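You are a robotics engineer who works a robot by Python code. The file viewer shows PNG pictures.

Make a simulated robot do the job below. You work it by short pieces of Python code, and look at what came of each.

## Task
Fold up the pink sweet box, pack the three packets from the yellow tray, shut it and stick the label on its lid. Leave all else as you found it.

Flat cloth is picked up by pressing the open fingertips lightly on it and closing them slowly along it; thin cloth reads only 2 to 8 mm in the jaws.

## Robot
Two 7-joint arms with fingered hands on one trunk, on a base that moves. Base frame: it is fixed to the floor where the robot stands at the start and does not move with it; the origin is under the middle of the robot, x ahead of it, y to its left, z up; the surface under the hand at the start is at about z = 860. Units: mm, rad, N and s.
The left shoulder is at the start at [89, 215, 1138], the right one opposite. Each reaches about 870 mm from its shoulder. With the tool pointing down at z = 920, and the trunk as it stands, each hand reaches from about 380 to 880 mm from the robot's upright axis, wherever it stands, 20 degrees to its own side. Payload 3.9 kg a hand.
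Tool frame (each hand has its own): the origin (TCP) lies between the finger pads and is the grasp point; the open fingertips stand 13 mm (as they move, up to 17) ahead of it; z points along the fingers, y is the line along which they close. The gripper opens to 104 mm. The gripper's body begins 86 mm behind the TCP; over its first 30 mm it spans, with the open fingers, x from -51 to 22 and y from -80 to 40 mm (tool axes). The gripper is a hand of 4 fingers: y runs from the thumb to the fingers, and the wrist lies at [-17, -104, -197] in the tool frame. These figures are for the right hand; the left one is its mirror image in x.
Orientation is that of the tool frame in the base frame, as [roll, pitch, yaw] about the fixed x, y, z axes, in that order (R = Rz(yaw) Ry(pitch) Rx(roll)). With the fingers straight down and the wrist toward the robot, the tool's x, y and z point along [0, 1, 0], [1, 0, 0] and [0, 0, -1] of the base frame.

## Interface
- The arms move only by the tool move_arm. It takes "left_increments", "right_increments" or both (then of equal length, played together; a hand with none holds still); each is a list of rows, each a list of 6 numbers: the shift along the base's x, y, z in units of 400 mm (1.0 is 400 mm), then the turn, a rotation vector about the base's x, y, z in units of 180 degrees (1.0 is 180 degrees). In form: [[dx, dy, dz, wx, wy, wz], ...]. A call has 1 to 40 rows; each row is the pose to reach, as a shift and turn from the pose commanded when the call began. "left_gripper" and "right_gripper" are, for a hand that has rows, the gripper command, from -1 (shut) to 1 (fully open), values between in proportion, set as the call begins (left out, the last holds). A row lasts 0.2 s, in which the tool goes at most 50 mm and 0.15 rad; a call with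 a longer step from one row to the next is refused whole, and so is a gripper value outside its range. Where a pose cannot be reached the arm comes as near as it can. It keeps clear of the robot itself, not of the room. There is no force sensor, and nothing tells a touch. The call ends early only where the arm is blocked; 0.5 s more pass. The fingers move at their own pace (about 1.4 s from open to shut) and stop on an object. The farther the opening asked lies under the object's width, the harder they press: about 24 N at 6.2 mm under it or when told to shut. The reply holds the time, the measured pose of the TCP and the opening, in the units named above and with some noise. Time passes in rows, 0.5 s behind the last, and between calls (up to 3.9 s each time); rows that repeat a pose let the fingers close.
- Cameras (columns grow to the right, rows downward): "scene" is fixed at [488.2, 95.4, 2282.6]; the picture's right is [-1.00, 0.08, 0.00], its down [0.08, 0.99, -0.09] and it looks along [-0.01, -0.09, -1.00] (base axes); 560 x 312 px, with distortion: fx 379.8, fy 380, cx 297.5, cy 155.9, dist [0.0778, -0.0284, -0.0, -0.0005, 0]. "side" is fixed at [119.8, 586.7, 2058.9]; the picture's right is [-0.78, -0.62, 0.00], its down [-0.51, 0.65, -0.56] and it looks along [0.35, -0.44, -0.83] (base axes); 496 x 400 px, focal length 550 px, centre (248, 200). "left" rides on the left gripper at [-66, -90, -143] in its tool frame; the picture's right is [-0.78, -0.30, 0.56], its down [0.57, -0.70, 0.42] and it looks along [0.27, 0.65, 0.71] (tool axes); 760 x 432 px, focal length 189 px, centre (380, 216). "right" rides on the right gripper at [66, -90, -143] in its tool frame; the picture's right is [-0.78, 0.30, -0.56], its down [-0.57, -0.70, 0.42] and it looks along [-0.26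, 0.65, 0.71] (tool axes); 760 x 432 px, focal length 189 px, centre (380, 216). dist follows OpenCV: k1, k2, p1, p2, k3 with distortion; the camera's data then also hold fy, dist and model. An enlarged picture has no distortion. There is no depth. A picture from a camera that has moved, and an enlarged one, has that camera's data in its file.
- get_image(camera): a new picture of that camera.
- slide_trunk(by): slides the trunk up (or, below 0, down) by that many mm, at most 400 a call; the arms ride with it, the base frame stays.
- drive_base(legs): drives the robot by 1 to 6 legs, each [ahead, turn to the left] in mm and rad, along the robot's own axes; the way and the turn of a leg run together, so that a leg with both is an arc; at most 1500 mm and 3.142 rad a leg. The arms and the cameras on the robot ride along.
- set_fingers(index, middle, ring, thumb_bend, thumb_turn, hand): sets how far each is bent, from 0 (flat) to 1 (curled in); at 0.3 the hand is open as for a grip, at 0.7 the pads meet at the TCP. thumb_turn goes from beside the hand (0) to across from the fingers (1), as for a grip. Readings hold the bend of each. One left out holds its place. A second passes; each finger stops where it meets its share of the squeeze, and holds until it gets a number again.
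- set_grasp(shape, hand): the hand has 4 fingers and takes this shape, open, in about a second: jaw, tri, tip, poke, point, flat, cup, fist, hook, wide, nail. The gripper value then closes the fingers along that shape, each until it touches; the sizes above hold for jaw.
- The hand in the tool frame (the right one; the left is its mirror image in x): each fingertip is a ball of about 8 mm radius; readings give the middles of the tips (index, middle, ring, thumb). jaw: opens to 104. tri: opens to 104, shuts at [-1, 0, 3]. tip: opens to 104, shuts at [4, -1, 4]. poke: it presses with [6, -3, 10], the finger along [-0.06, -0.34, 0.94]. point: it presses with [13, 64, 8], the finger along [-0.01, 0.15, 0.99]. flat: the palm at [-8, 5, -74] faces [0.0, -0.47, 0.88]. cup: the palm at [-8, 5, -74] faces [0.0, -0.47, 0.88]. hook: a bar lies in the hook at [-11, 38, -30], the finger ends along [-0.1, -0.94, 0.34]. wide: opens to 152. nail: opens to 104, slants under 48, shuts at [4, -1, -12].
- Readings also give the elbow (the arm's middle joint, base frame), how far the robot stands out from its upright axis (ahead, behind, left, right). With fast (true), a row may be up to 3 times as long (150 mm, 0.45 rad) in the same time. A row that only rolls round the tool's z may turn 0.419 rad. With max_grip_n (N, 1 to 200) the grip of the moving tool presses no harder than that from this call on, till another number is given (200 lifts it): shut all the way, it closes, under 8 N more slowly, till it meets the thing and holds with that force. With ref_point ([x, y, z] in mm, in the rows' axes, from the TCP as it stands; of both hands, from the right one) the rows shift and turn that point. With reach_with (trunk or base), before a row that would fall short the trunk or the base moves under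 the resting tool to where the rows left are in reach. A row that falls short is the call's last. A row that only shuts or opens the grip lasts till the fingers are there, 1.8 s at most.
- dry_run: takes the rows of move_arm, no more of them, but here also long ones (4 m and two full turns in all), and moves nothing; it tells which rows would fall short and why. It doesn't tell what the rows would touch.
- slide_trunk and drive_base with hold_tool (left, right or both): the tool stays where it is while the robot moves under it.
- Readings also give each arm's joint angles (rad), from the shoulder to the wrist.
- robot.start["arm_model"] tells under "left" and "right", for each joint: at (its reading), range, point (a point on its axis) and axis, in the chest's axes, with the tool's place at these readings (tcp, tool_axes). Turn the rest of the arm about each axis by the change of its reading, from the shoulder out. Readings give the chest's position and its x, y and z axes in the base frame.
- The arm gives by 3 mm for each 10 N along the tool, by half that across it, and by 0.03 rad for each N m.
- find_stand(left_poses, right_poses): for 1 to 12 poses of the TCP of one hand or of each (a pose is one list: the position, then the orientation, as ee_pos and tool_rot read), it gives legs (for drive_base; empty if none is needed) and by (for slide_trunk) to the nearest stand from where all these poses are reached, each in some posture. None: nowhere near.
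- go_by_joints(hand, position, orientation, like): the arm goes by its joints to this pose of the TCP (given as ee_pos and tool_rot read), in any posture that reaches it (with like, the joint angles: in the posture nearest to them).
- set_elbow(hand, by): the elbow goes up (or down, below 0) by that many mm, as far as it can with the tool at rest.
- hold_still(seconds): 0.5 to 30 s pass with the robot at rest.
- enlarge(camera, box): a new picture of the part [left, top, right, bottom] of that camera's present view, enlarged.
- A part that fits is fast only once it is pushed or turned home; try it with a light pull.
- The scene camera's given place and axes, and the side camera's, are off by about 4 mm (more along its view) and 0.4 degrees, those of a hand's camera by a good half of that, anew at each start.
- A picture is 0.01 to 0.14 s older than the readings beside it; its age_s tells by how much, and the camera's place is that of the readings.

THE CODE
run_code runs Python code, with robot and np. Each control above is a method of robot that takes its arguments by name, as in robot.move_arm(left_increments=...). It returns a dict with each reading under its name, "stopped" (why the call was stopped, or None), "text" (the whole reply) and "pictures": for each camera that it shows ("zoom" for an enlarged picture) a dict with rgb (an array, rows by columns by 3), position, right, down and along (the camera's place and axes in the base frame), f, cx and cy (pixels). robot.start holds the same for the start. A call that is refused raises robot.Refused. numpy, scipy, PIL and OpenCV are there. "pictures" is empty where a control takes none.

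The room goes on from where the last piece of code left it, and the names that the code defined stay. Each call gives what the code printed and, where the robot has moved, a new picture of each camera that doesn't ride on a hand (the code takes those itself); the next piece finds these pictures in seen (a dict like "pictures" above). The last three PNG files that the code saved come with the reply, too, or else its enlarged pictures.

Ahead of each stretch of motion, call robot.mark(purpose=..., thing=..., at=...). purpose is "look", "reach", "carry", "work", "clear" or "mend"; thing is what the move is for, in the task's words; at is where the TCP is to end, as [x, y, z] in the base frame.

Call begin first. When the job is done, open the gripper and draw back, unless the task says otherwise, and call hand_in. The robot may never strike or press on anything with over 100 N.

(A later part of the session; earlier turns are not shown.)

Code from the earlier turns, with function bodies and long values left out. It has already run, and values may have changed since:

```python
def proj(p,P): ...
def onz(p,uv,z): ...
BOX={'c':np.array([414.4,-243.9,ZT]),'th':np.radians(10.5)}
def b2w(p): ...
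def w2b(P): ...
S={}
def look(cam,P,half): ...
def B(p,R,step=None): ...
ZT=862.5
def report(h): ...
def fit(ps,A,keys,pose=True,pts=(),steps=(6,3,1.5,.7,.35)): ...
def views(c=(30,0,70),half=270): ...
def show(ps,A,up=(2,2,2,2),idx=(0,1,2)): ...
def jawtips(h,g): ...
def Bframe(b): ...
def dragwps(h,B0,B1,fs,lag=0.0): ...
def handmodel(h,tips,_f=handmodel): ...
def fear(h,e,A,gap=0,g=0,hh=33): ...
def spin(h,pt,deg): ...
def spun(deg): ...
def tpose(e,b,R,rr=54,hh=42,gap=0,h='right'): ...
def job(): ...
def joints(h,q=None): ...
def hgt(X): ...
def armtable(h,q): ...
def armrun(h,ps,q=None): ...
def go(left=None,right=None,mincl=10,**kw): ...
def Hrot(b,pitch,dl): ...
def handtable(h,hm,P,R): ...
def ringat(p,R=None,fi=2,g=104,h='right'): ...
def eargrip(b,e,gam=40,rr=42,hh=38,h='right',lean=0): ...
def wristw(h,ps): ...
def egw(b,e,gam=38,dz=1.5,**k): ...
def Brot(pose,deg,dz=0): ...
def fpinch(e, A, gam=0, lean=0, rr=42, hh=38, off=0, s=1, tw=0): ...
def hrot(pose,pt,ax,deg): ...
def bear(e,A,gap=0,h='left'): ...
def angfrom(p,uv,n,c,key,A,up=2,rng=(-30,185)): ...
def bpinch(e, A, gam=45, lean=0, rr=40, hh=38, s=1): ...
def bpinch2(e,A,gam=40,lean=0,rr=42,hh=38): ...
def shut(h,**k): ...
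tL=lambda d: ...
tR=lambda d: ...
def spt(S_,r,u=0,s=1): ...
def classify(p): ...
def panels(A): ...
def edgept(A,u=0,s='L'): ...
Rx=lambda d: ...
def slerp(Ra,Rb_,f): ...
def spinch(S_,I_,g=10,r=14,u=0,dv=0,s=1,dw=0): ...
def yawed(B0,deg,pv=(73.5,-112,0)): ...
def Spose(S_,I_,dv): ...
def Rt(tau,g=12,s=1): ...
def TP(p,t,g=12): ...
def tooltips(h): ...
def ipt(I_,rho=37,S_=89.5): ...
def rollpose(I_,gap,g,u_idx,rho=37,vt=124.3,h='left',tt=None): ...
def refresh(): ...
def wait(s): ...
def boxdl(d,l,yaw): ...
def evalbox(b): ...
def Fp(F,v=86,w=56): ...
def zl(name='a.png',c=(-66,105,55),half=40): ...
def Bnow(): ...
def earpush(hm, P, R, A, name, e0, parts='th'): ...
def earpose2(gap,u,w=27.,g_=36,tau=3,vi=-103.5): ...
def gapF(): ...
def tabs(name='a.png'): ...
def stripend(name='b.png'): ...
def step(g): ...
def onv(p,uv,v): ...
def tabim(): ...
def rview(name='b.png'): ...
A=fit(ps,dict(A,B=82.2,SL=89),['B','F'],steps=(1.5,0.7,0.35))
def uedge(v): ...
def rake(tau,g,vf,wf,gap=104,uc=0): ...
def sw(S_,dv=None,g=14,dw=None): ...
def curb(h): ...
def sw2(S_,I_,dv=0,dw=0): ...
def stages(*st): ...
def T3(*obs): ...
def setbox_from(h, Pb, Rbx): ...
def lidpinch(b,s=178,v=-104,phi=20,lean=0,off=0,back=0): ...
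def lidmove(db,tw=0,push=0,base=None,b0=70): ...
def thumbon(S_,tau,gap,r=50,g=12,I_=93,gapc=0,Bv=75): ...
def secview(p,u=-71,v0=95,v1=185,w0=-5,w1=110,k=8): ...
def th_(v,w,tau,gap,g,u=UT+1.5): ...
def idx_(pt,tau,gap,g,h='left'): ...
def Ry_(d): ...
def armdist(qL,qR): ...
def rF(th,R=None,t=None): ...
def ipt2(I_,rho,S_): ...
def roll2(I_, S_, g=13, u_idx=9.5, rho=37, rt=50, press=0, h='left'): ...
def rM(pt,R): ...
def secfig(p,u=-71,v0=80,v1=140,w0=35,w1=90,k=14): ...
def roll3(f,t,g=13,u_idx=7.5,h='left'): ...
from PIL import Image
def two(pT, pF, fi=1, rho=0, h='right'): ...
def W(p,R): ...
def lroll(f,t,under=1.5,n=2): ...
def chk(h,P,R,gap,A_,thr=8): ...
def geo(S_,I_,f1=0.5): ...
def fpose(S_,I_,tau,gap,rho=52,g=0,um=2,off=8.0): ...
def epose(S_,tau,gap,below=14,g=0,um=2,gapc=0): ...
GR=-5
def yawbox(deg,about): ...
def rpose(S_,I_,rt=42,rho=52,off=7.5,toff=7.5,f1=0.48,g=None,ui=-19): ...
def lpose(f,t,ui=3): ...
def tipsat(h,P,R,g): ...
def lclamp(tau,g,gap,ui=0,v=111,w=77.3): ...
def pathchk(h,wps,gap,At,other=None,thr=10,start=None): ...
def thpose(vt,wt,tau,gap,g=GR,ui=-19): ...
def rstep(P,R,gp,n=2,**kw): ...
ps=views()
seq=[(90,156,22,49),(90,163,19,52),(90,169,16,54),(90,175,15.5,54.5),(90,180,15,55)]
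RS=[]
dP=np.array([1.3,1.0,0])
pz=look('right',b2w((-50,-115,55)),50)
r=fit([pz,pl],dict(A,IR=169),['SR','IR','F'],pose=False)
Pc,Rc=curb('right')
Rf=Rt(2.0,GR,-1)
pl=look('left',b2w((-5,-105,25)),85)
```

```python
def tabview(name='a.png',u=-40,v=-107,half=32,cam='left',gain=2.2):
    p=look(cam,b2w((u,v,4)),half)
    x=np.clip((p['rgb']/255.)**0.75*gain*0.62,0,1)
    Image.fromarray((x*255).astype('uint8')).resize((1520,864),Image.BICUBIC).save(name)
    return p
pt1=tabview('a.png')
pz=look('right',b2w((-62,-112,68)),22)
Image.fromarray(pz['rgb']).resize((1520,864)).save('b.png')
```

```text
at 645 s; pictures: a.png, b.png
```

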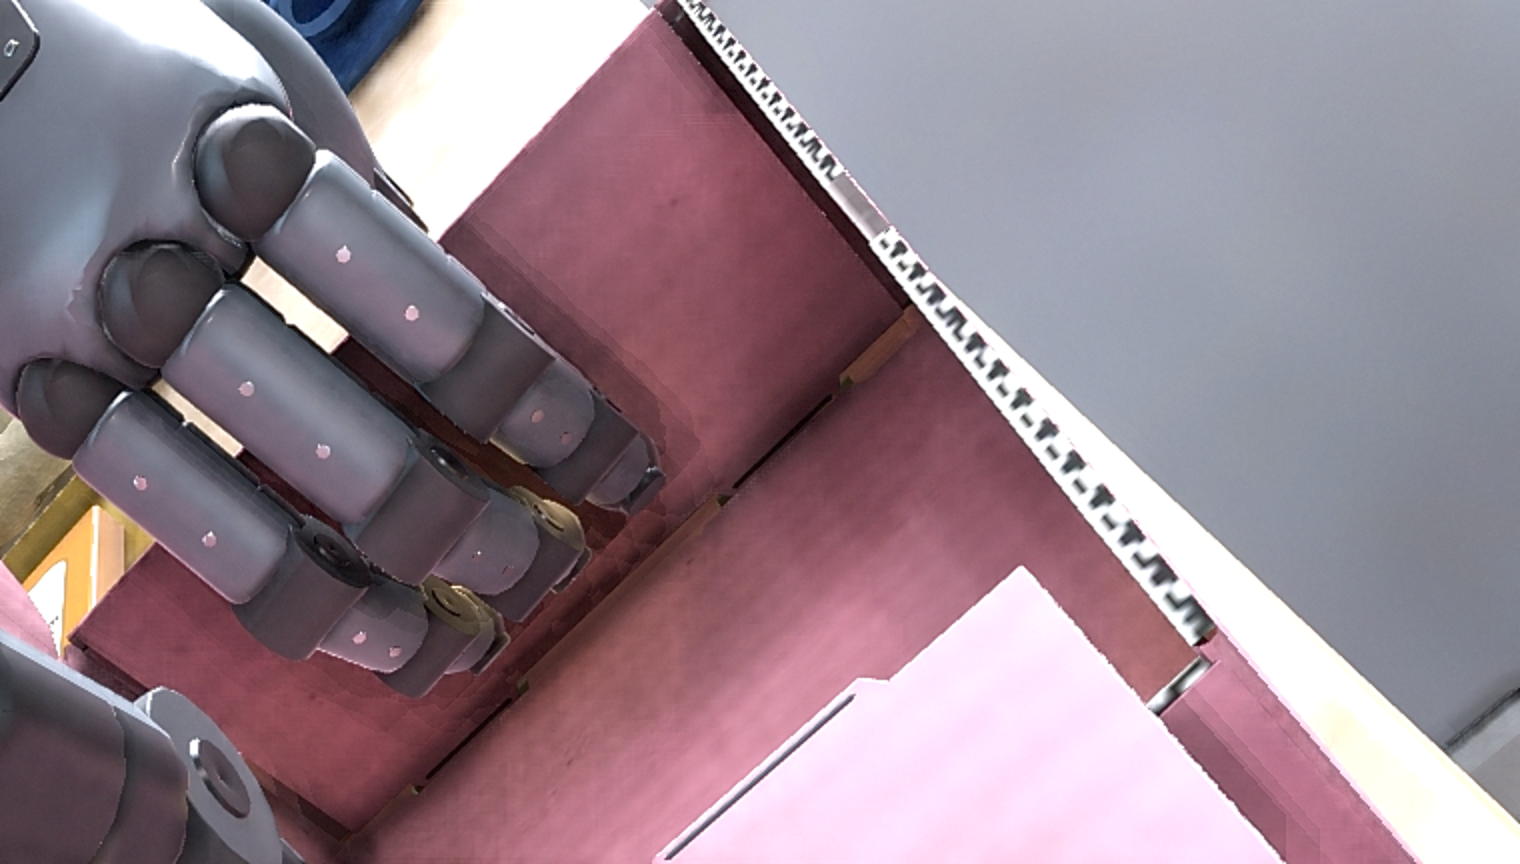

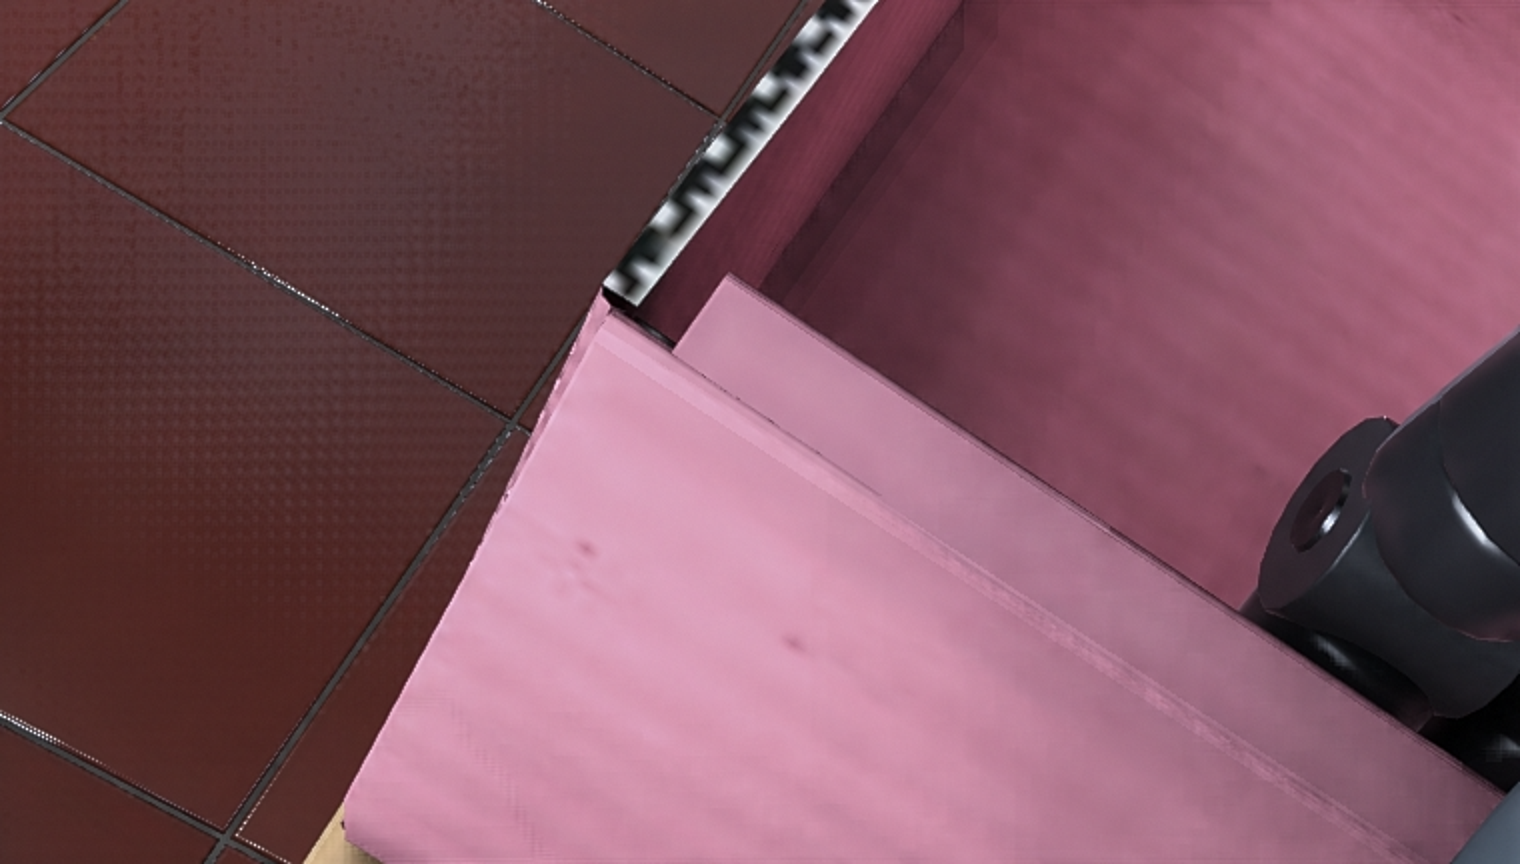

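```python
Pc,Rc=curb('right')
go(right=[B(Pc+[0,-0.7,-4],Rc,2)],rg=9.5)
go(right=[B(Pc+[0,-1.2,-10],Rc,2)],hold=1)
pt2=tabview('a.png')
pz=look('right',b2w((-62,-112,68)),22)
Image.fromarray(pz['rgb']).resize((1520,864)).save('b.png')
print(S['right_bend'])
```

```text
right arm over table 132 margin 0.9
t 645.8 rows 3
right tcp [  -9.7 -109.    24.2] err [-0.   0.   5.2] [-0.4 -0.3 -0.3] gap 10.6 tips [[-17.8, -100.3, 21.8], [0.8, -99.8, 22.1], [21.0, -97.1, 23.0], [-8.6, -120.7, 20.8]] q [ 1.12  1.13 -1.69  1.57 -0.75  0.56  1.86]
right arm over table 126 margin 0.9
t 647.3 rows 5
right tcp [  -9.4 -109.5   16.8] err [0.3 0.  3.8] [-0.4 -0.2 -0. ] gap 11.2 tips [[-17.6, -100.8, 14.4], [1.1, -100.2, 14.7], [20.2, -99.2, 15.4], [-9.0, -122.5, 14.3]] q [ 1.11  1.12 -1.69  1.56 -0.75  0.56  1.84]
[0.7, 0.7, 0.69, 0.65, 1.0]
at 647 s; pictures: scene, side, a.png, b.png
```

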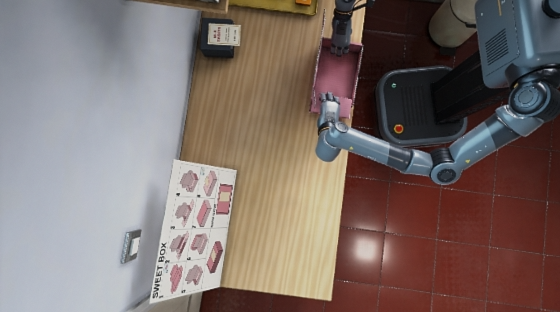

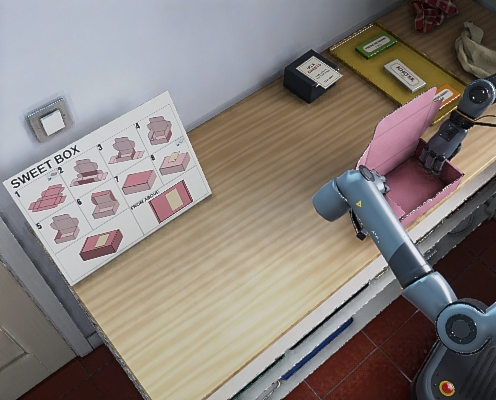

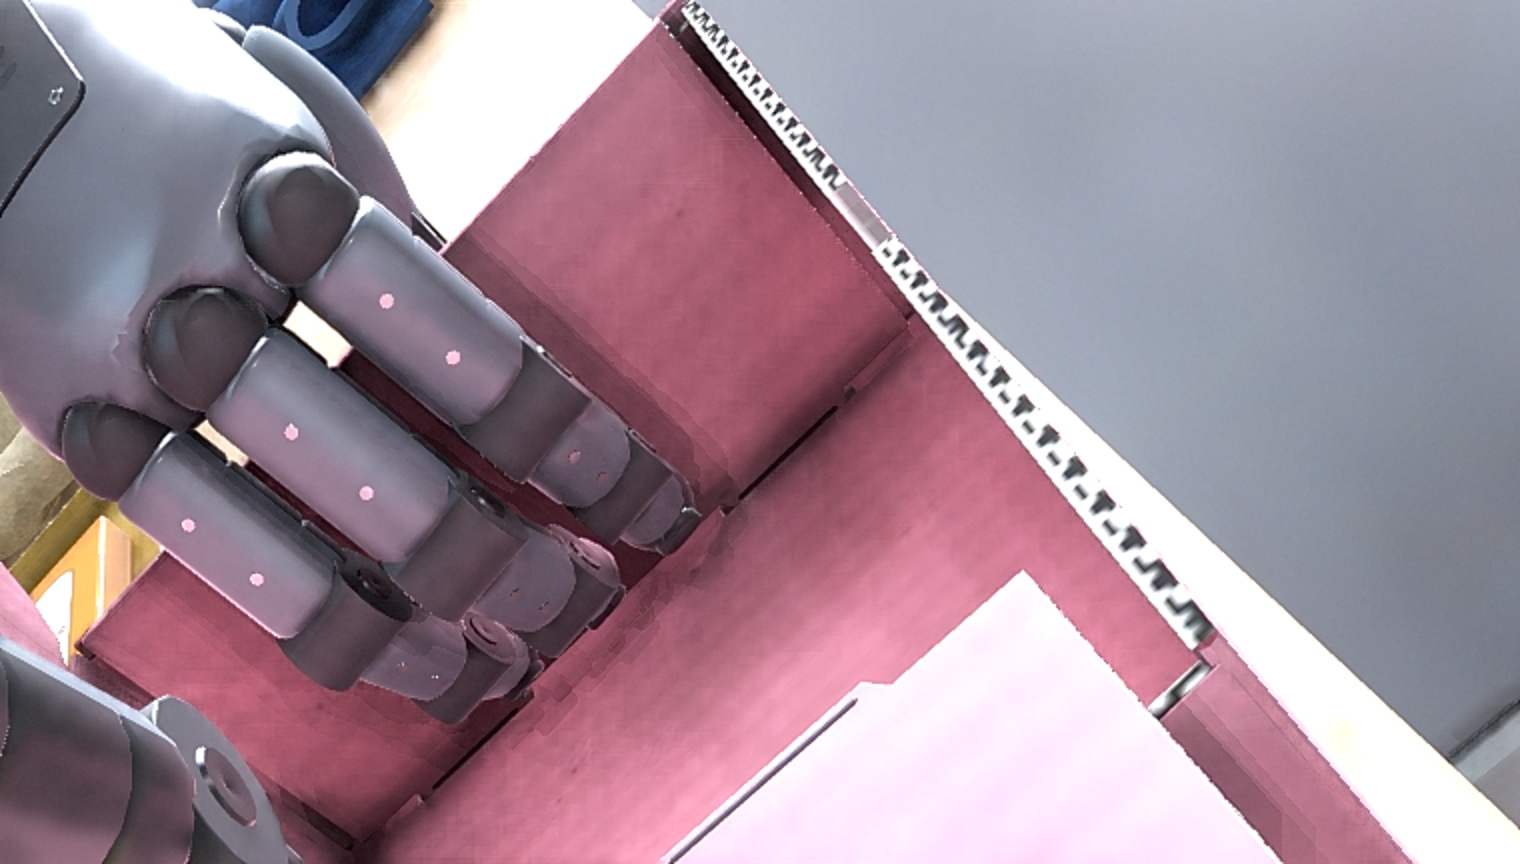

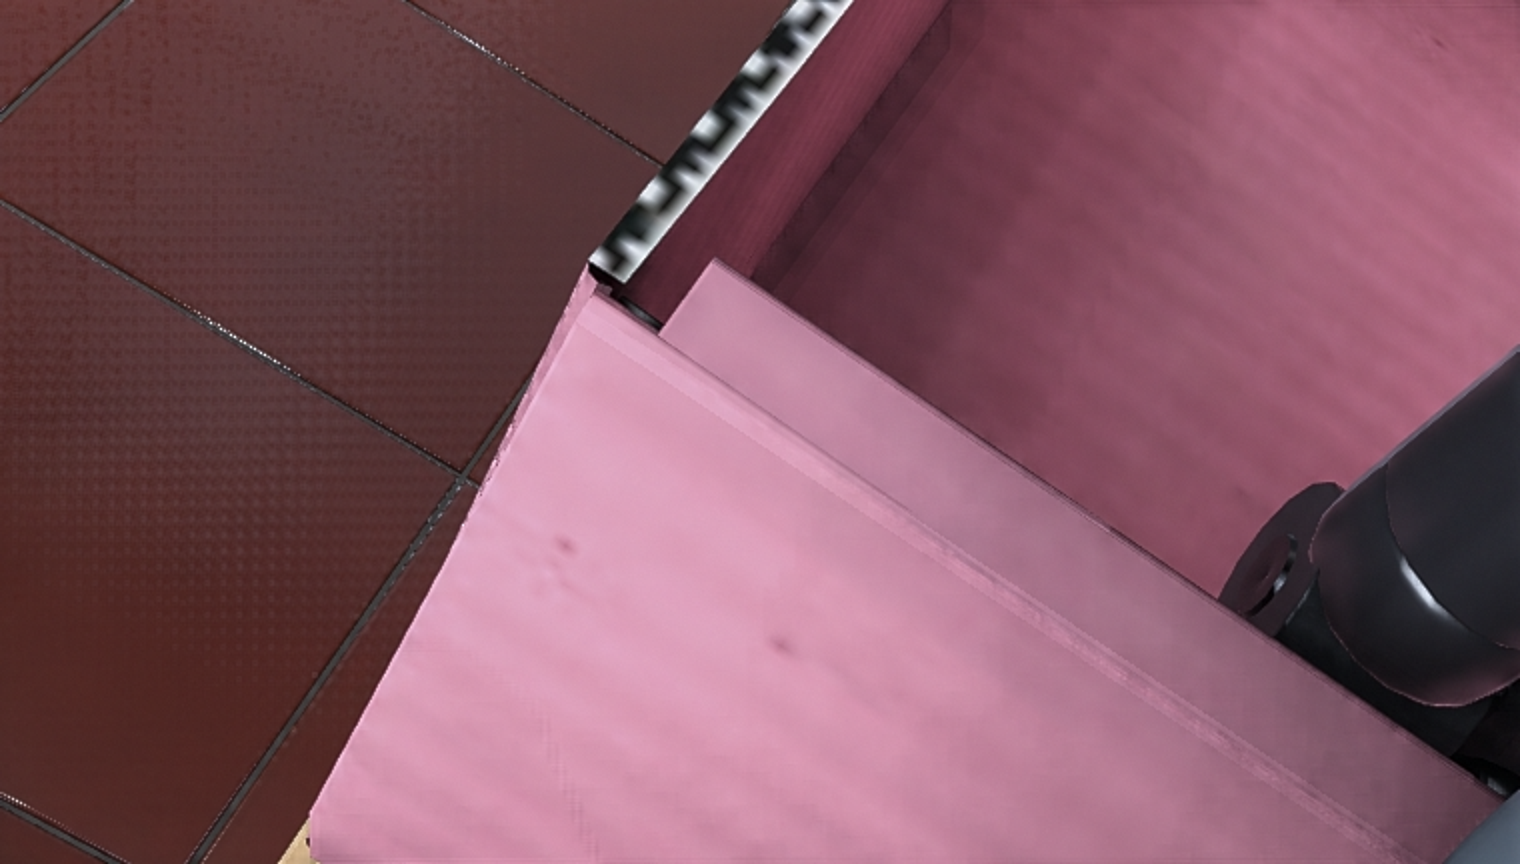

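```python
import cv2
def rectv(p,v,u0,u1,w0,w1,k=20,gam=0.7):
    us=np.arange(0,(u1-u0)*k)/k+u0; ws=w1-np.arange(0,(w1-w0)*k)/k
    U,Wg=np.meshgrid(us,ws)
    c,s=np.cos(BOX['th']),np.sin(BOX['th'])
    X=np.stack([BOX['c'][0]+c*U-s*v,BOX['c'][1]+s*U+c*v,BOX['c'][2]+Wg],-1)-np.array(p['position'])
    z=X@np.array(p['along']); x=X@np.array(p['right'])/z*p['f']+p['cx']; y=X@np.array(p['down'])/z*p['f']+p['cy']
    im=cv2.remap(p['rgb'],x.astype('float32')-0.5,y.astype('float32')-0.5,cv2.INTER_CUBIC)
    im=im.astype(float); im=(np.clip(im/np.percentile(im,97),0,1)**gam*255).astype('uint8')
    return im
from PIL import ImageDraw
def grid(im,u0,w1,k,su=10,sw=5):
    I=Image.fromarray(im); d=ImageDraw.Draw(I)
    for w in range(-10,100,sw):
        y=(w1-w)*k
        if 0<=y<I.height: d.line([(0,y),(25,y)],fill=(0,255,255)); d.text((28,y-5),str(w),fill=(255,255,0))
    for u in range(-100,100,su):
        x=(u-u0)*k
        if 0<=x<I.width: d.line([(x,0),(x,12)],fill=(0,255,255)); d.text((x+2,12),str(u),fill=(255,255,0))
    return np.array(I)
pt3=look('left',b2w((-40,-107,4)),20)
ims=[grid(rectv(p,-107.2,-80,-10,-6,12),-80,12,20) for p in (pt1,pt2,pt3)]
Image.fromarray(np.vstack(ims)).save('a.png')
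print(w2b(np.array(pt3['position'])), pt3['f'])
ims=[grid(rectv(p,-107.2,-80,-10,60,78),-80,78,20) for p in (pt1,pt2)]
Image.fromarray(np.vstack(ims)).save('b.png')
```

```text
[-75.01 268.18 174.09] 1131.8
at 647 s; pictures: a.png, b.png
```

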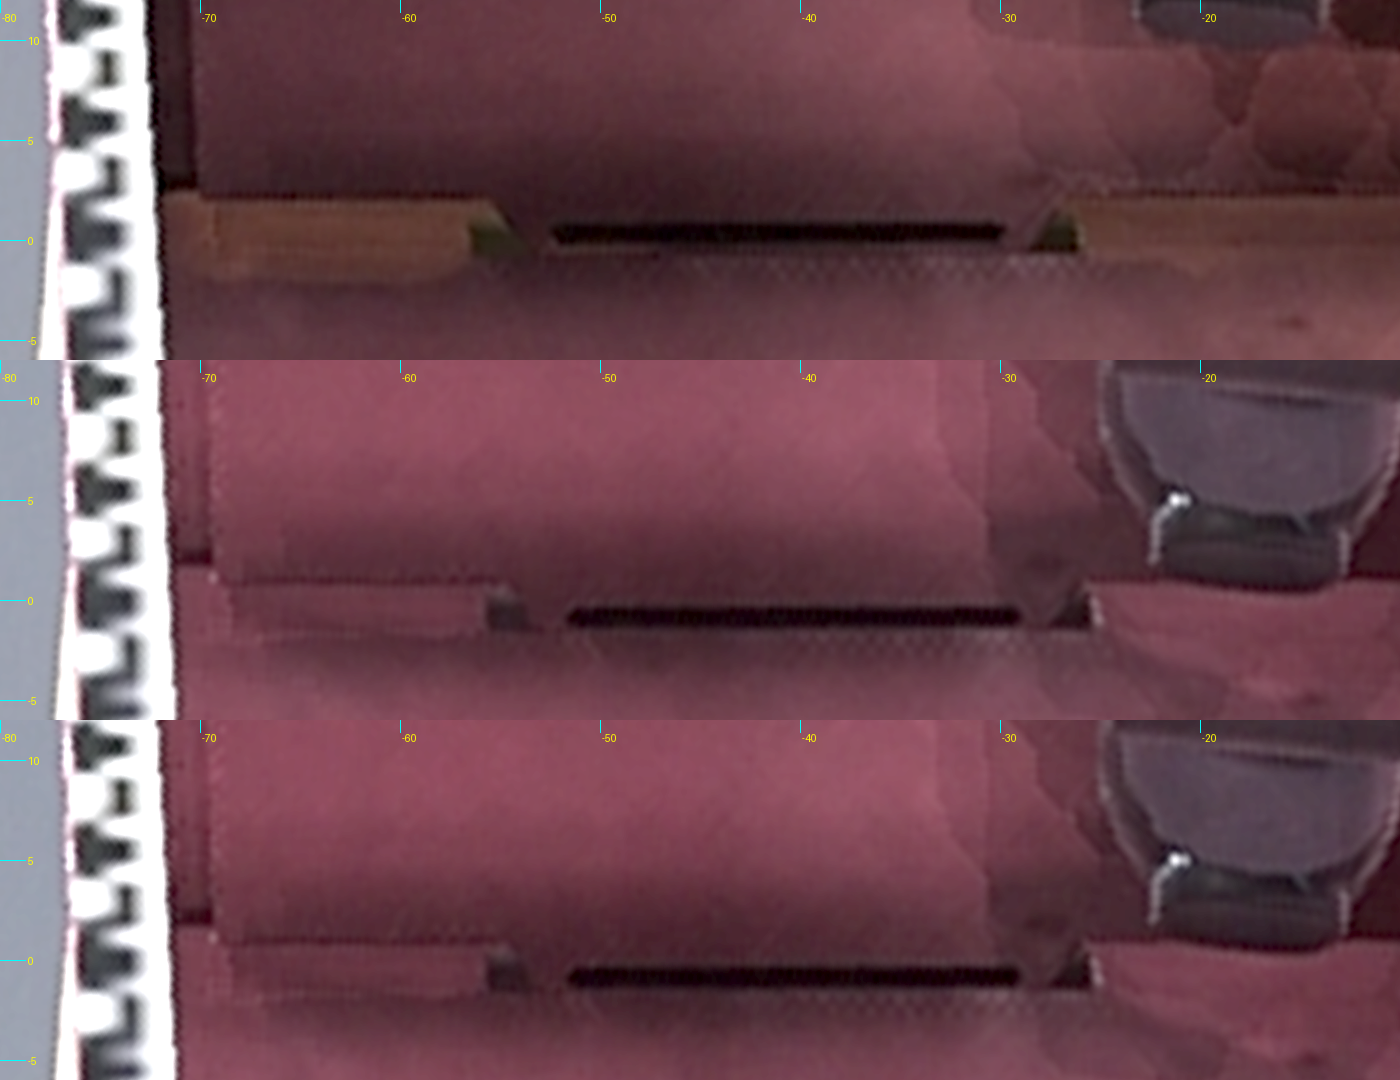

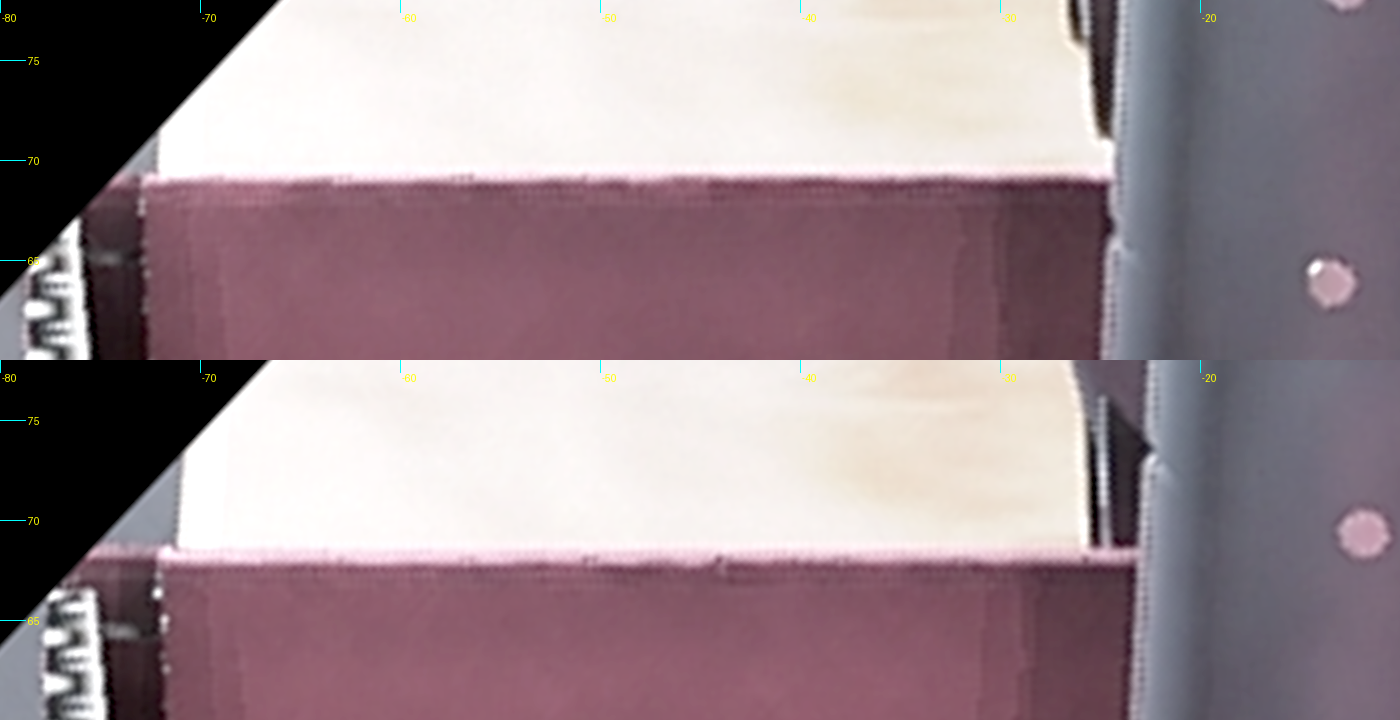

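```python
Pc,Rc=curb('right')
robot.mark(purpose='clear',thing='pink sweet box, right inner wall',at=b2w(Pc+[0,2.5,5]).round().tolist())
go(right=[B(Pc+[0,0.5,2],Rc,5),B(Pc+[0,2.5,5],Rc,5)],rg=21,hold=2)
pt4=look('left',b2w((-40,-107,4)),20)
pt5=look('left',b2w((40,-107,4)),20)
ims=[grid(rectv(pt3,-107.2,-80,-10,-6,12),-80,12,20),grid(rectv(pt4,-107.2,-80,-10,-6,12),-80,12,20),grid(rectv(pt5,-107.2,5,75,-6,12),5,12,20)]
Image.fromarray(np.vstack(ims)).save('a.png')
Image.fromarray(pt4['rgb']).resize((1520,864)).save('b.png')
report('right')
```

```text
right arm over table 128 margin 0.9
t 649.3 rows 4
right tcp [ -10.3 -107.2   17. ] err [-0.6 -0.2 -1. ] [-0.4 -0.   0.1] gap 20.7 tips [[-18.3, -89.1, 13.8], [0.4, -88.4, 12.9], [21.0, -89.0, 15.1], [-9.9, -126.4, 13.0]] q [ 1.11  1.12 -1.69  1.56 -0.75  0.56  1.85]
right tcp [ -10.3 -107.2   17. ] err [-0.6 -0.2 -1. ] [-0.4 -0.   0.1] gap 20.7 tips [[-18.3, -89.1, 13.8], [0.4, -88.4, 12.9], [21.0, -89.0, 15.1], [-9.9, -126.4, 13.0]] q [ 1.11  1.12 -1.69  1.56 -0.75  0.56  1.85]
at 649 s; pictures: scene, side, a.png, b.png
```

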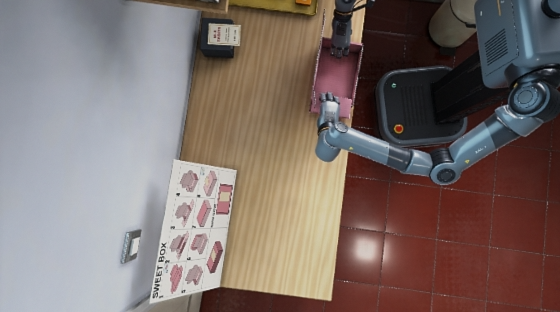

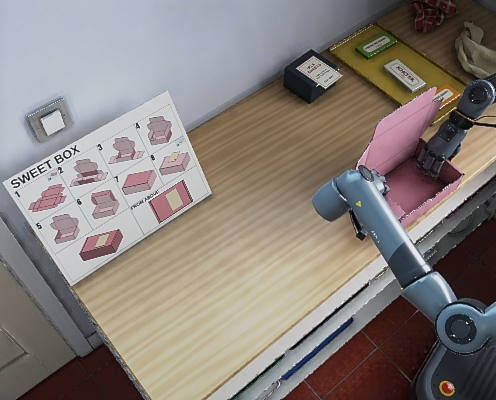

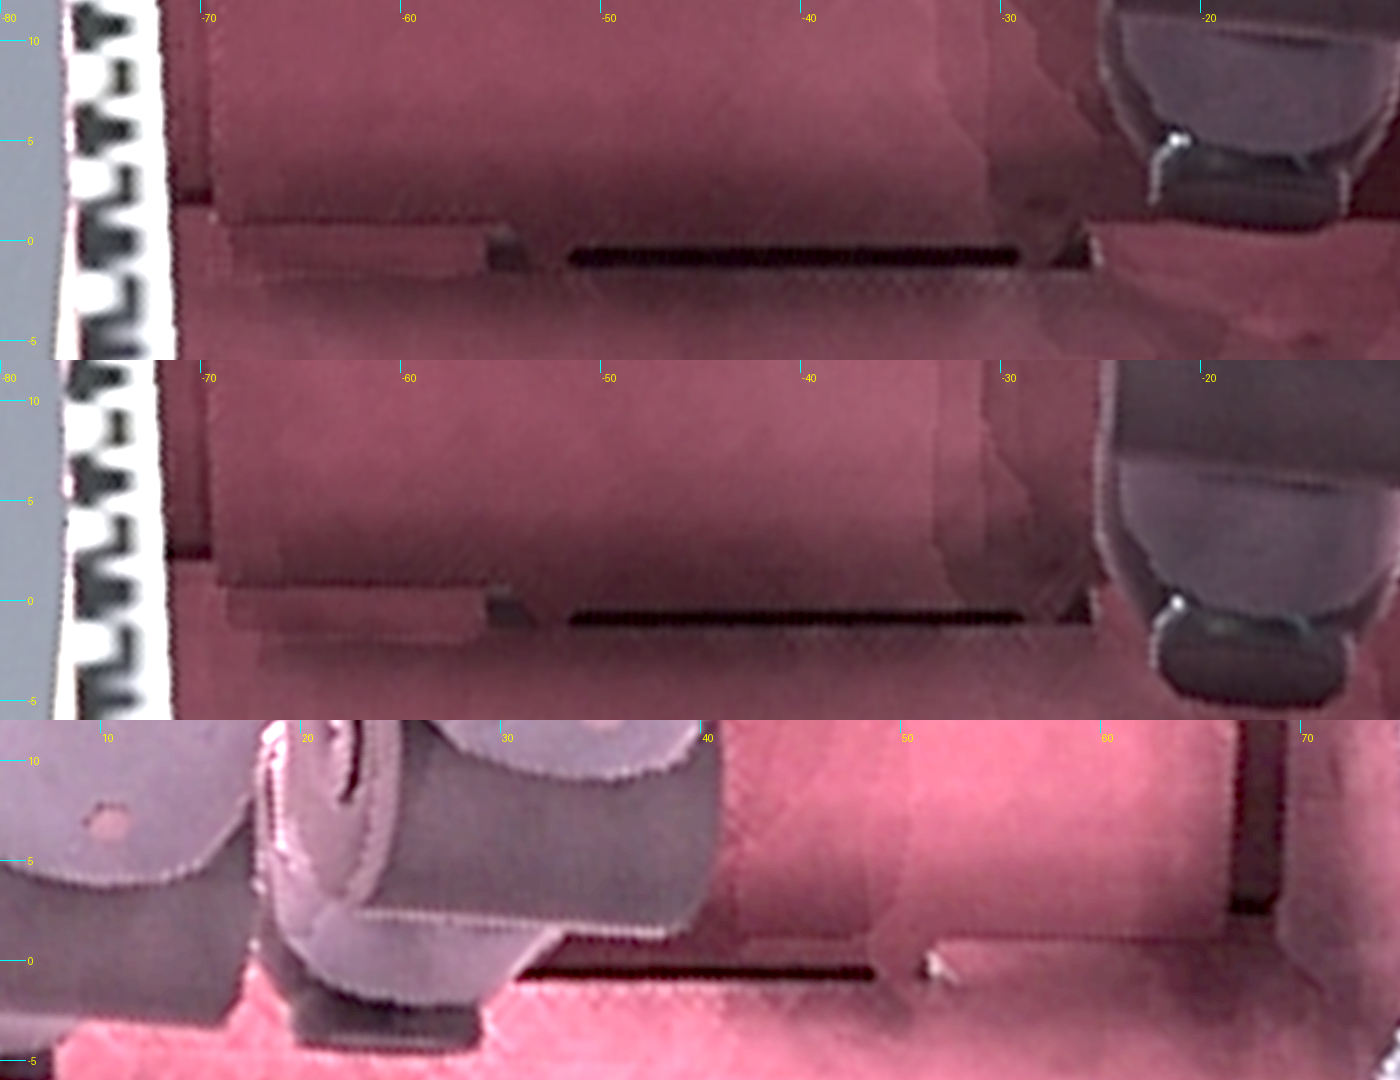

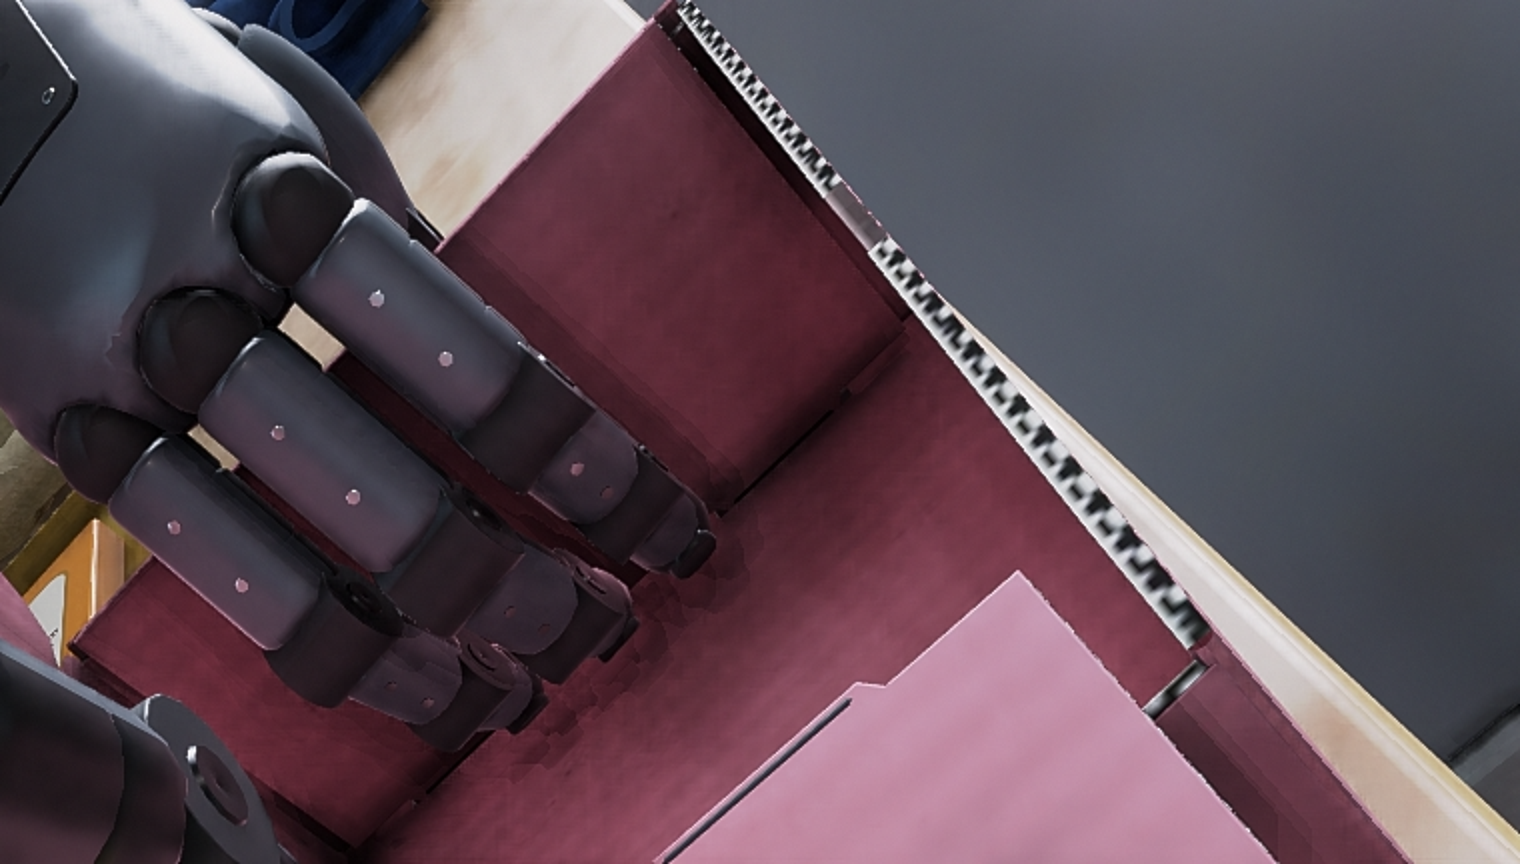

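```python
A.update({'SR':90,'IR':180})
def fingpose(vf,wf,tau,gap,ui=-19,g=GR):
    R=Rt(tau,g,-1); t=jawtips('right',gap)
    P=np.array([0,vf,wf])-R@t[1]
    P[0]+=ui-(P+R@t[0])[0]
    return P,R
Pc,Rc=curb('right')
Ph,Rh=fingpose(-109.5,84,4,21,ui=-22)
print(Ph,tipsat('right',Ph,Rh,21))
robot.mark(purpose='work',thing='pink sweet box, right wall top strip',at=b2w(Ph+[0,0,-6]).round().tolist())
go(right=[B(Pc+[0,-2,20],Rc,20),B(np.array([-11,-110,88.]),Rc,25),B(Ph+[0,4,7],Rh,15),B(Ph,Rh,10)])
pz=look('right',b2w((-30,-112,70)),50)
Image.fromarray(pz['rgb']).resize((1520,864)).save('b.png')
pt4=look('left',b2w((-40,-107,4)),20)
pt5=look('left',b2w((40,-107,4)),20)
ims=[grid(rectv(pt4,-107.2,-80,-10,-6,12),-80,12,20),grid(rectv(pt5,-107.2,5,75,-6,12),5,12,20)]
Image.fromarray(np.vstack(ims)).save('a.png')
psd=look('side',b2w((0,-112,70)),90)
Image.fromarray(psd['rgb']).resize((992,800)).save('c.png')
```

```text
[ -13.57 -128.15   87.91] [[-22.0, -109.5, 85.7], [-3.1, -109.5, 84.0], [17.3, -109.5, 86.0], [-13.8, -147.2, 83.7]]
right arm over table 141 margin 0.8
t 651.3 rows 8
right tcp [ -12.8 -128.2   85.8] err [ 0.7 -0.  -2.1] [-0.1  0.1 -0. ] gap 20.7 tips [[-20.9, -110.0, 83.4], [-2.2, -109.2, 82.5], [18.5, -110.0, 84.6], [-12.5, -147.2, 81.1]] q [ 1.17  1.3  -1.65  1.71 -0.72  0.64  1.87]
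at 651 s; pictures: scene, side, b.png, a.png, c.png
```

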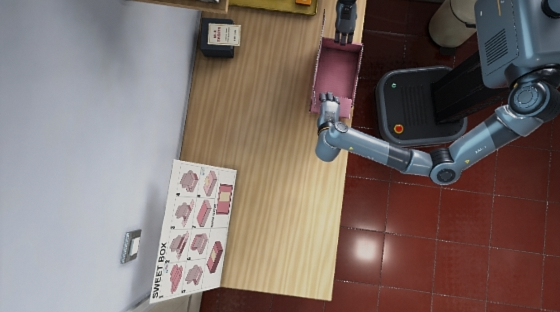

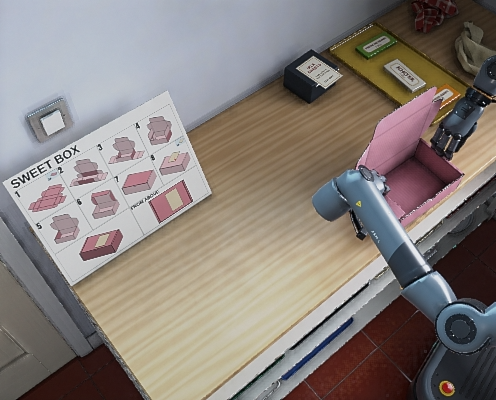

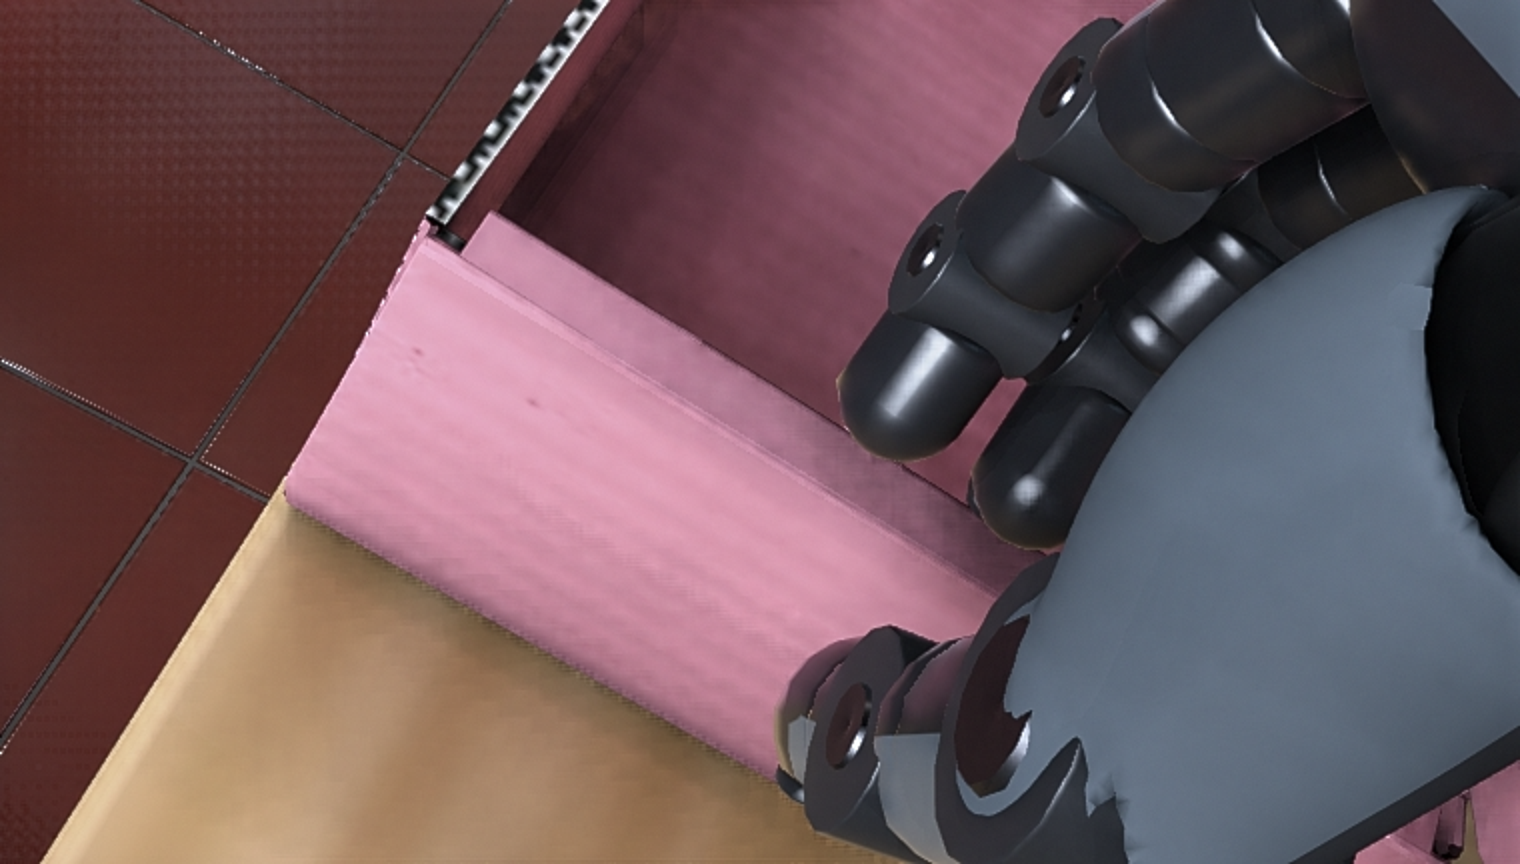

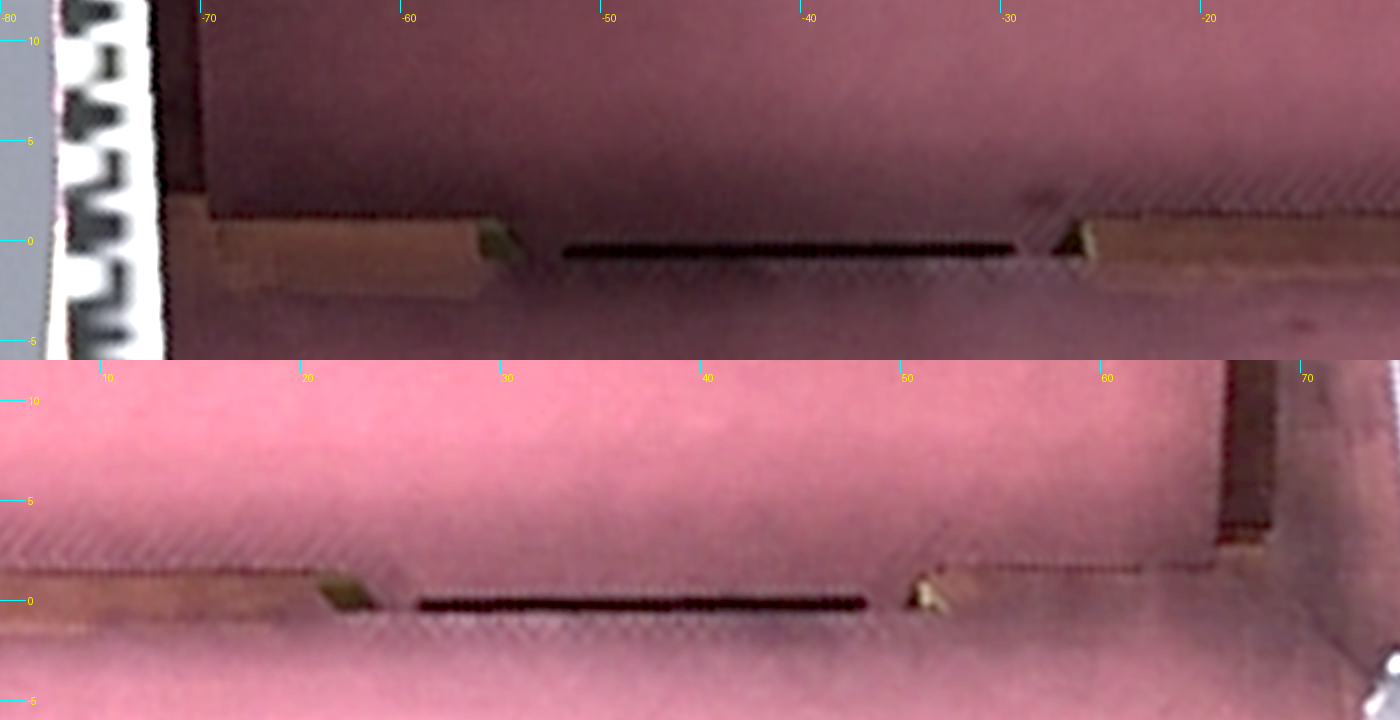

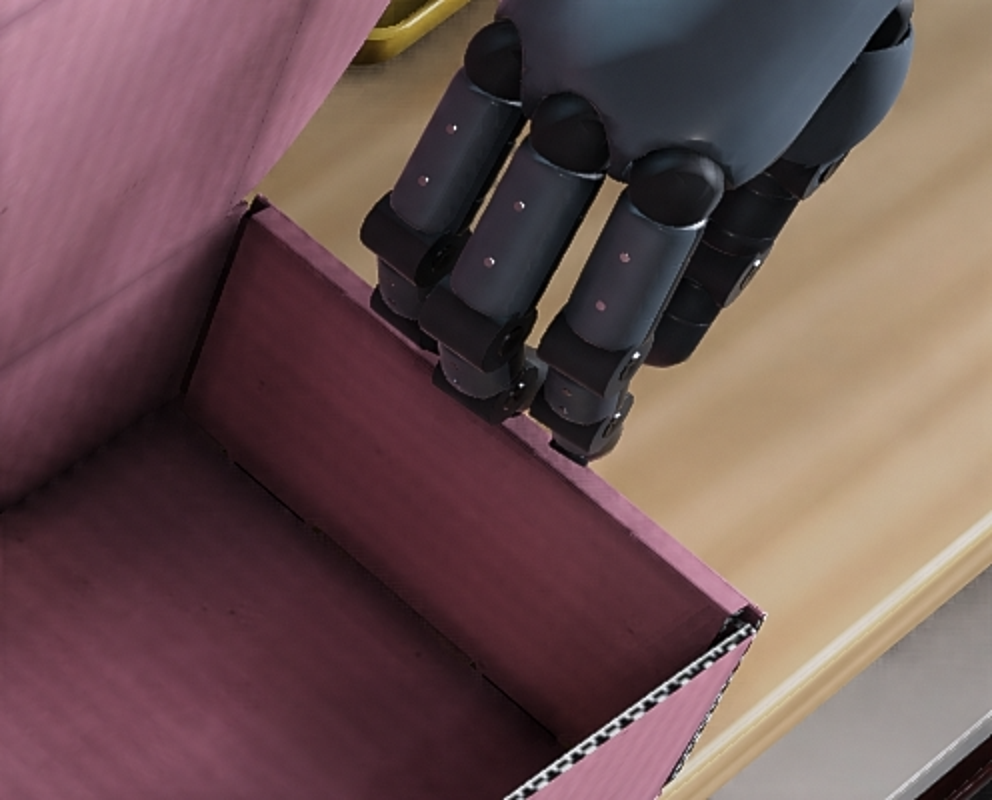

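```python
for uv,w in [((493,212),71.8),((840,428),71.8),((466,258),70.6),((800,465),70.6),((430,237),69.5)]:
    print(w2b(onz(pz,np.array(uv)/2,ZT+w)).round(1))
print(w2b(np.array(pz['position'])))
# fingertip centres seen by this camera, for its offset
for t in S['right_fingertips'][:2]:
    print(np.round(proj(pz,np.array(t))*2))
print(tri([(pz,np.array((493,212))/2),(psd,np.array((736,612))/992*psd['rgb'].shape[1]))]), psd['rgb'].shape)
```

```text
Traceback (most recent call last):
  File "code439", line 8
    print(tri([(pz,np.array((493,212))/2),(psd,np.array((736,612))/992*psd['rgb'].shape[1]))]), psd['rgb'].shape)
                                                                                           ^
SyntaxError: closing parenthesis ')' does not match opening parenthesis '['
at 651 s; pictures: none, as the robot has not moved
```

```python
for uv,w in [((493,212),71.8),((840,428),71.8),((466,258),70.6),((800,465),70.6),((430,237),69.5)]:
    print(w2b(onz(pz,np.array(uv)/2,ZT+w)).round(1))
print(w2b(np.array(pz['position'])))
for t in S['right_fingertips'][:2]:
    print(np.round(np.array(proj(pz,np.array(t)))*2))
```

```text
[ -69.7 -106.1   71.8]
[ -22.6 -106.8   71.8]
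[ -69.4 -112.6   70.6]
[ -25.1 -113.4   70.6]
[ -74.  -111.9   69.5]
[ -66.17 -229.    230.86]
[[-175.  359.]]
[[-209.  349.]]
at 651 s; pictures: none, as the robot has not moved
```

```python
for t in [(-20.9,-110,83.4),(-2.2,-109.2,82.5)]:
    print(np.round(np.array(proj(pz,b2w(t)))*2))
for uv,w in [((903,398),83.4),((1035,487),82.5)]:
    print(w2b(onz(pz,np.array(uv)/2,ZT+w)).round(1))
```

```text
[[892. 412.]]
[[1024.  493.]]
[ -20.2 -107.4   83.4]
[  -1.1 -107.6   82.5]
at 651 s; pictures: none, as the robot has not moved
```

```python
Pc,Rc=curb('right')
go(right=[B(Pc+[0,-0.8,-5],Rc,5),B(Pc+[0,-0.8,-16],Rc,3.7)],hold=2)
def tabs2(v=-107.2,cam='left'):
    a=look(cam,b2w((-40,v,4)),20); b=look(cam,b2w((40,v,4)),20)
    return np.vstack([grid(rectv(a,v,-80,-10,-6,8),-80,8,20),grid(rectv(b,v,5,75,-6,8),5,8,20)])
t6=tabs2(); Image.fromarray(t6).save('a.png')
pz=look('right',b2w((-30,-112,70)),50)
Image.fromarray(pz['rgb']).resize((1520,864)).save('b.png')
report('right')
```

```text
right arm over table 179 margin 0.8
t 653.1 rows 7
right tcp [ -14.8 -127.2   80. ] err [-1.2  1.7  8.1] [ 0.9 -0.4 -0.1] gap 20.2 tips [[-23.1, -109.2, 78.3], [-4.2, -110.6, 77.1], [16.5, -109.1, 79.3], [-14.5, -146.2, 74.9]] q [ 1.14  1.29 -1.64  1.7  -0.71  0.62  1.84]
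right tcp [ -14.8 -127.2   80. ] err [-1.2  1.7  8.1] [ 0.9 -0.4 -0.1] gap 20.2 tips [[-23.1, -109.2, 78.3], [-4.2, -110.6, 77.1], [16.5, -109.1, 79.3], [-14.5, -146.2, 74.9]] q [ 1.14  1.29 -1.64  1.7  -0.71  0.62  1.84]
at 653 s; pictures: scene, side, a.png, b.png
```

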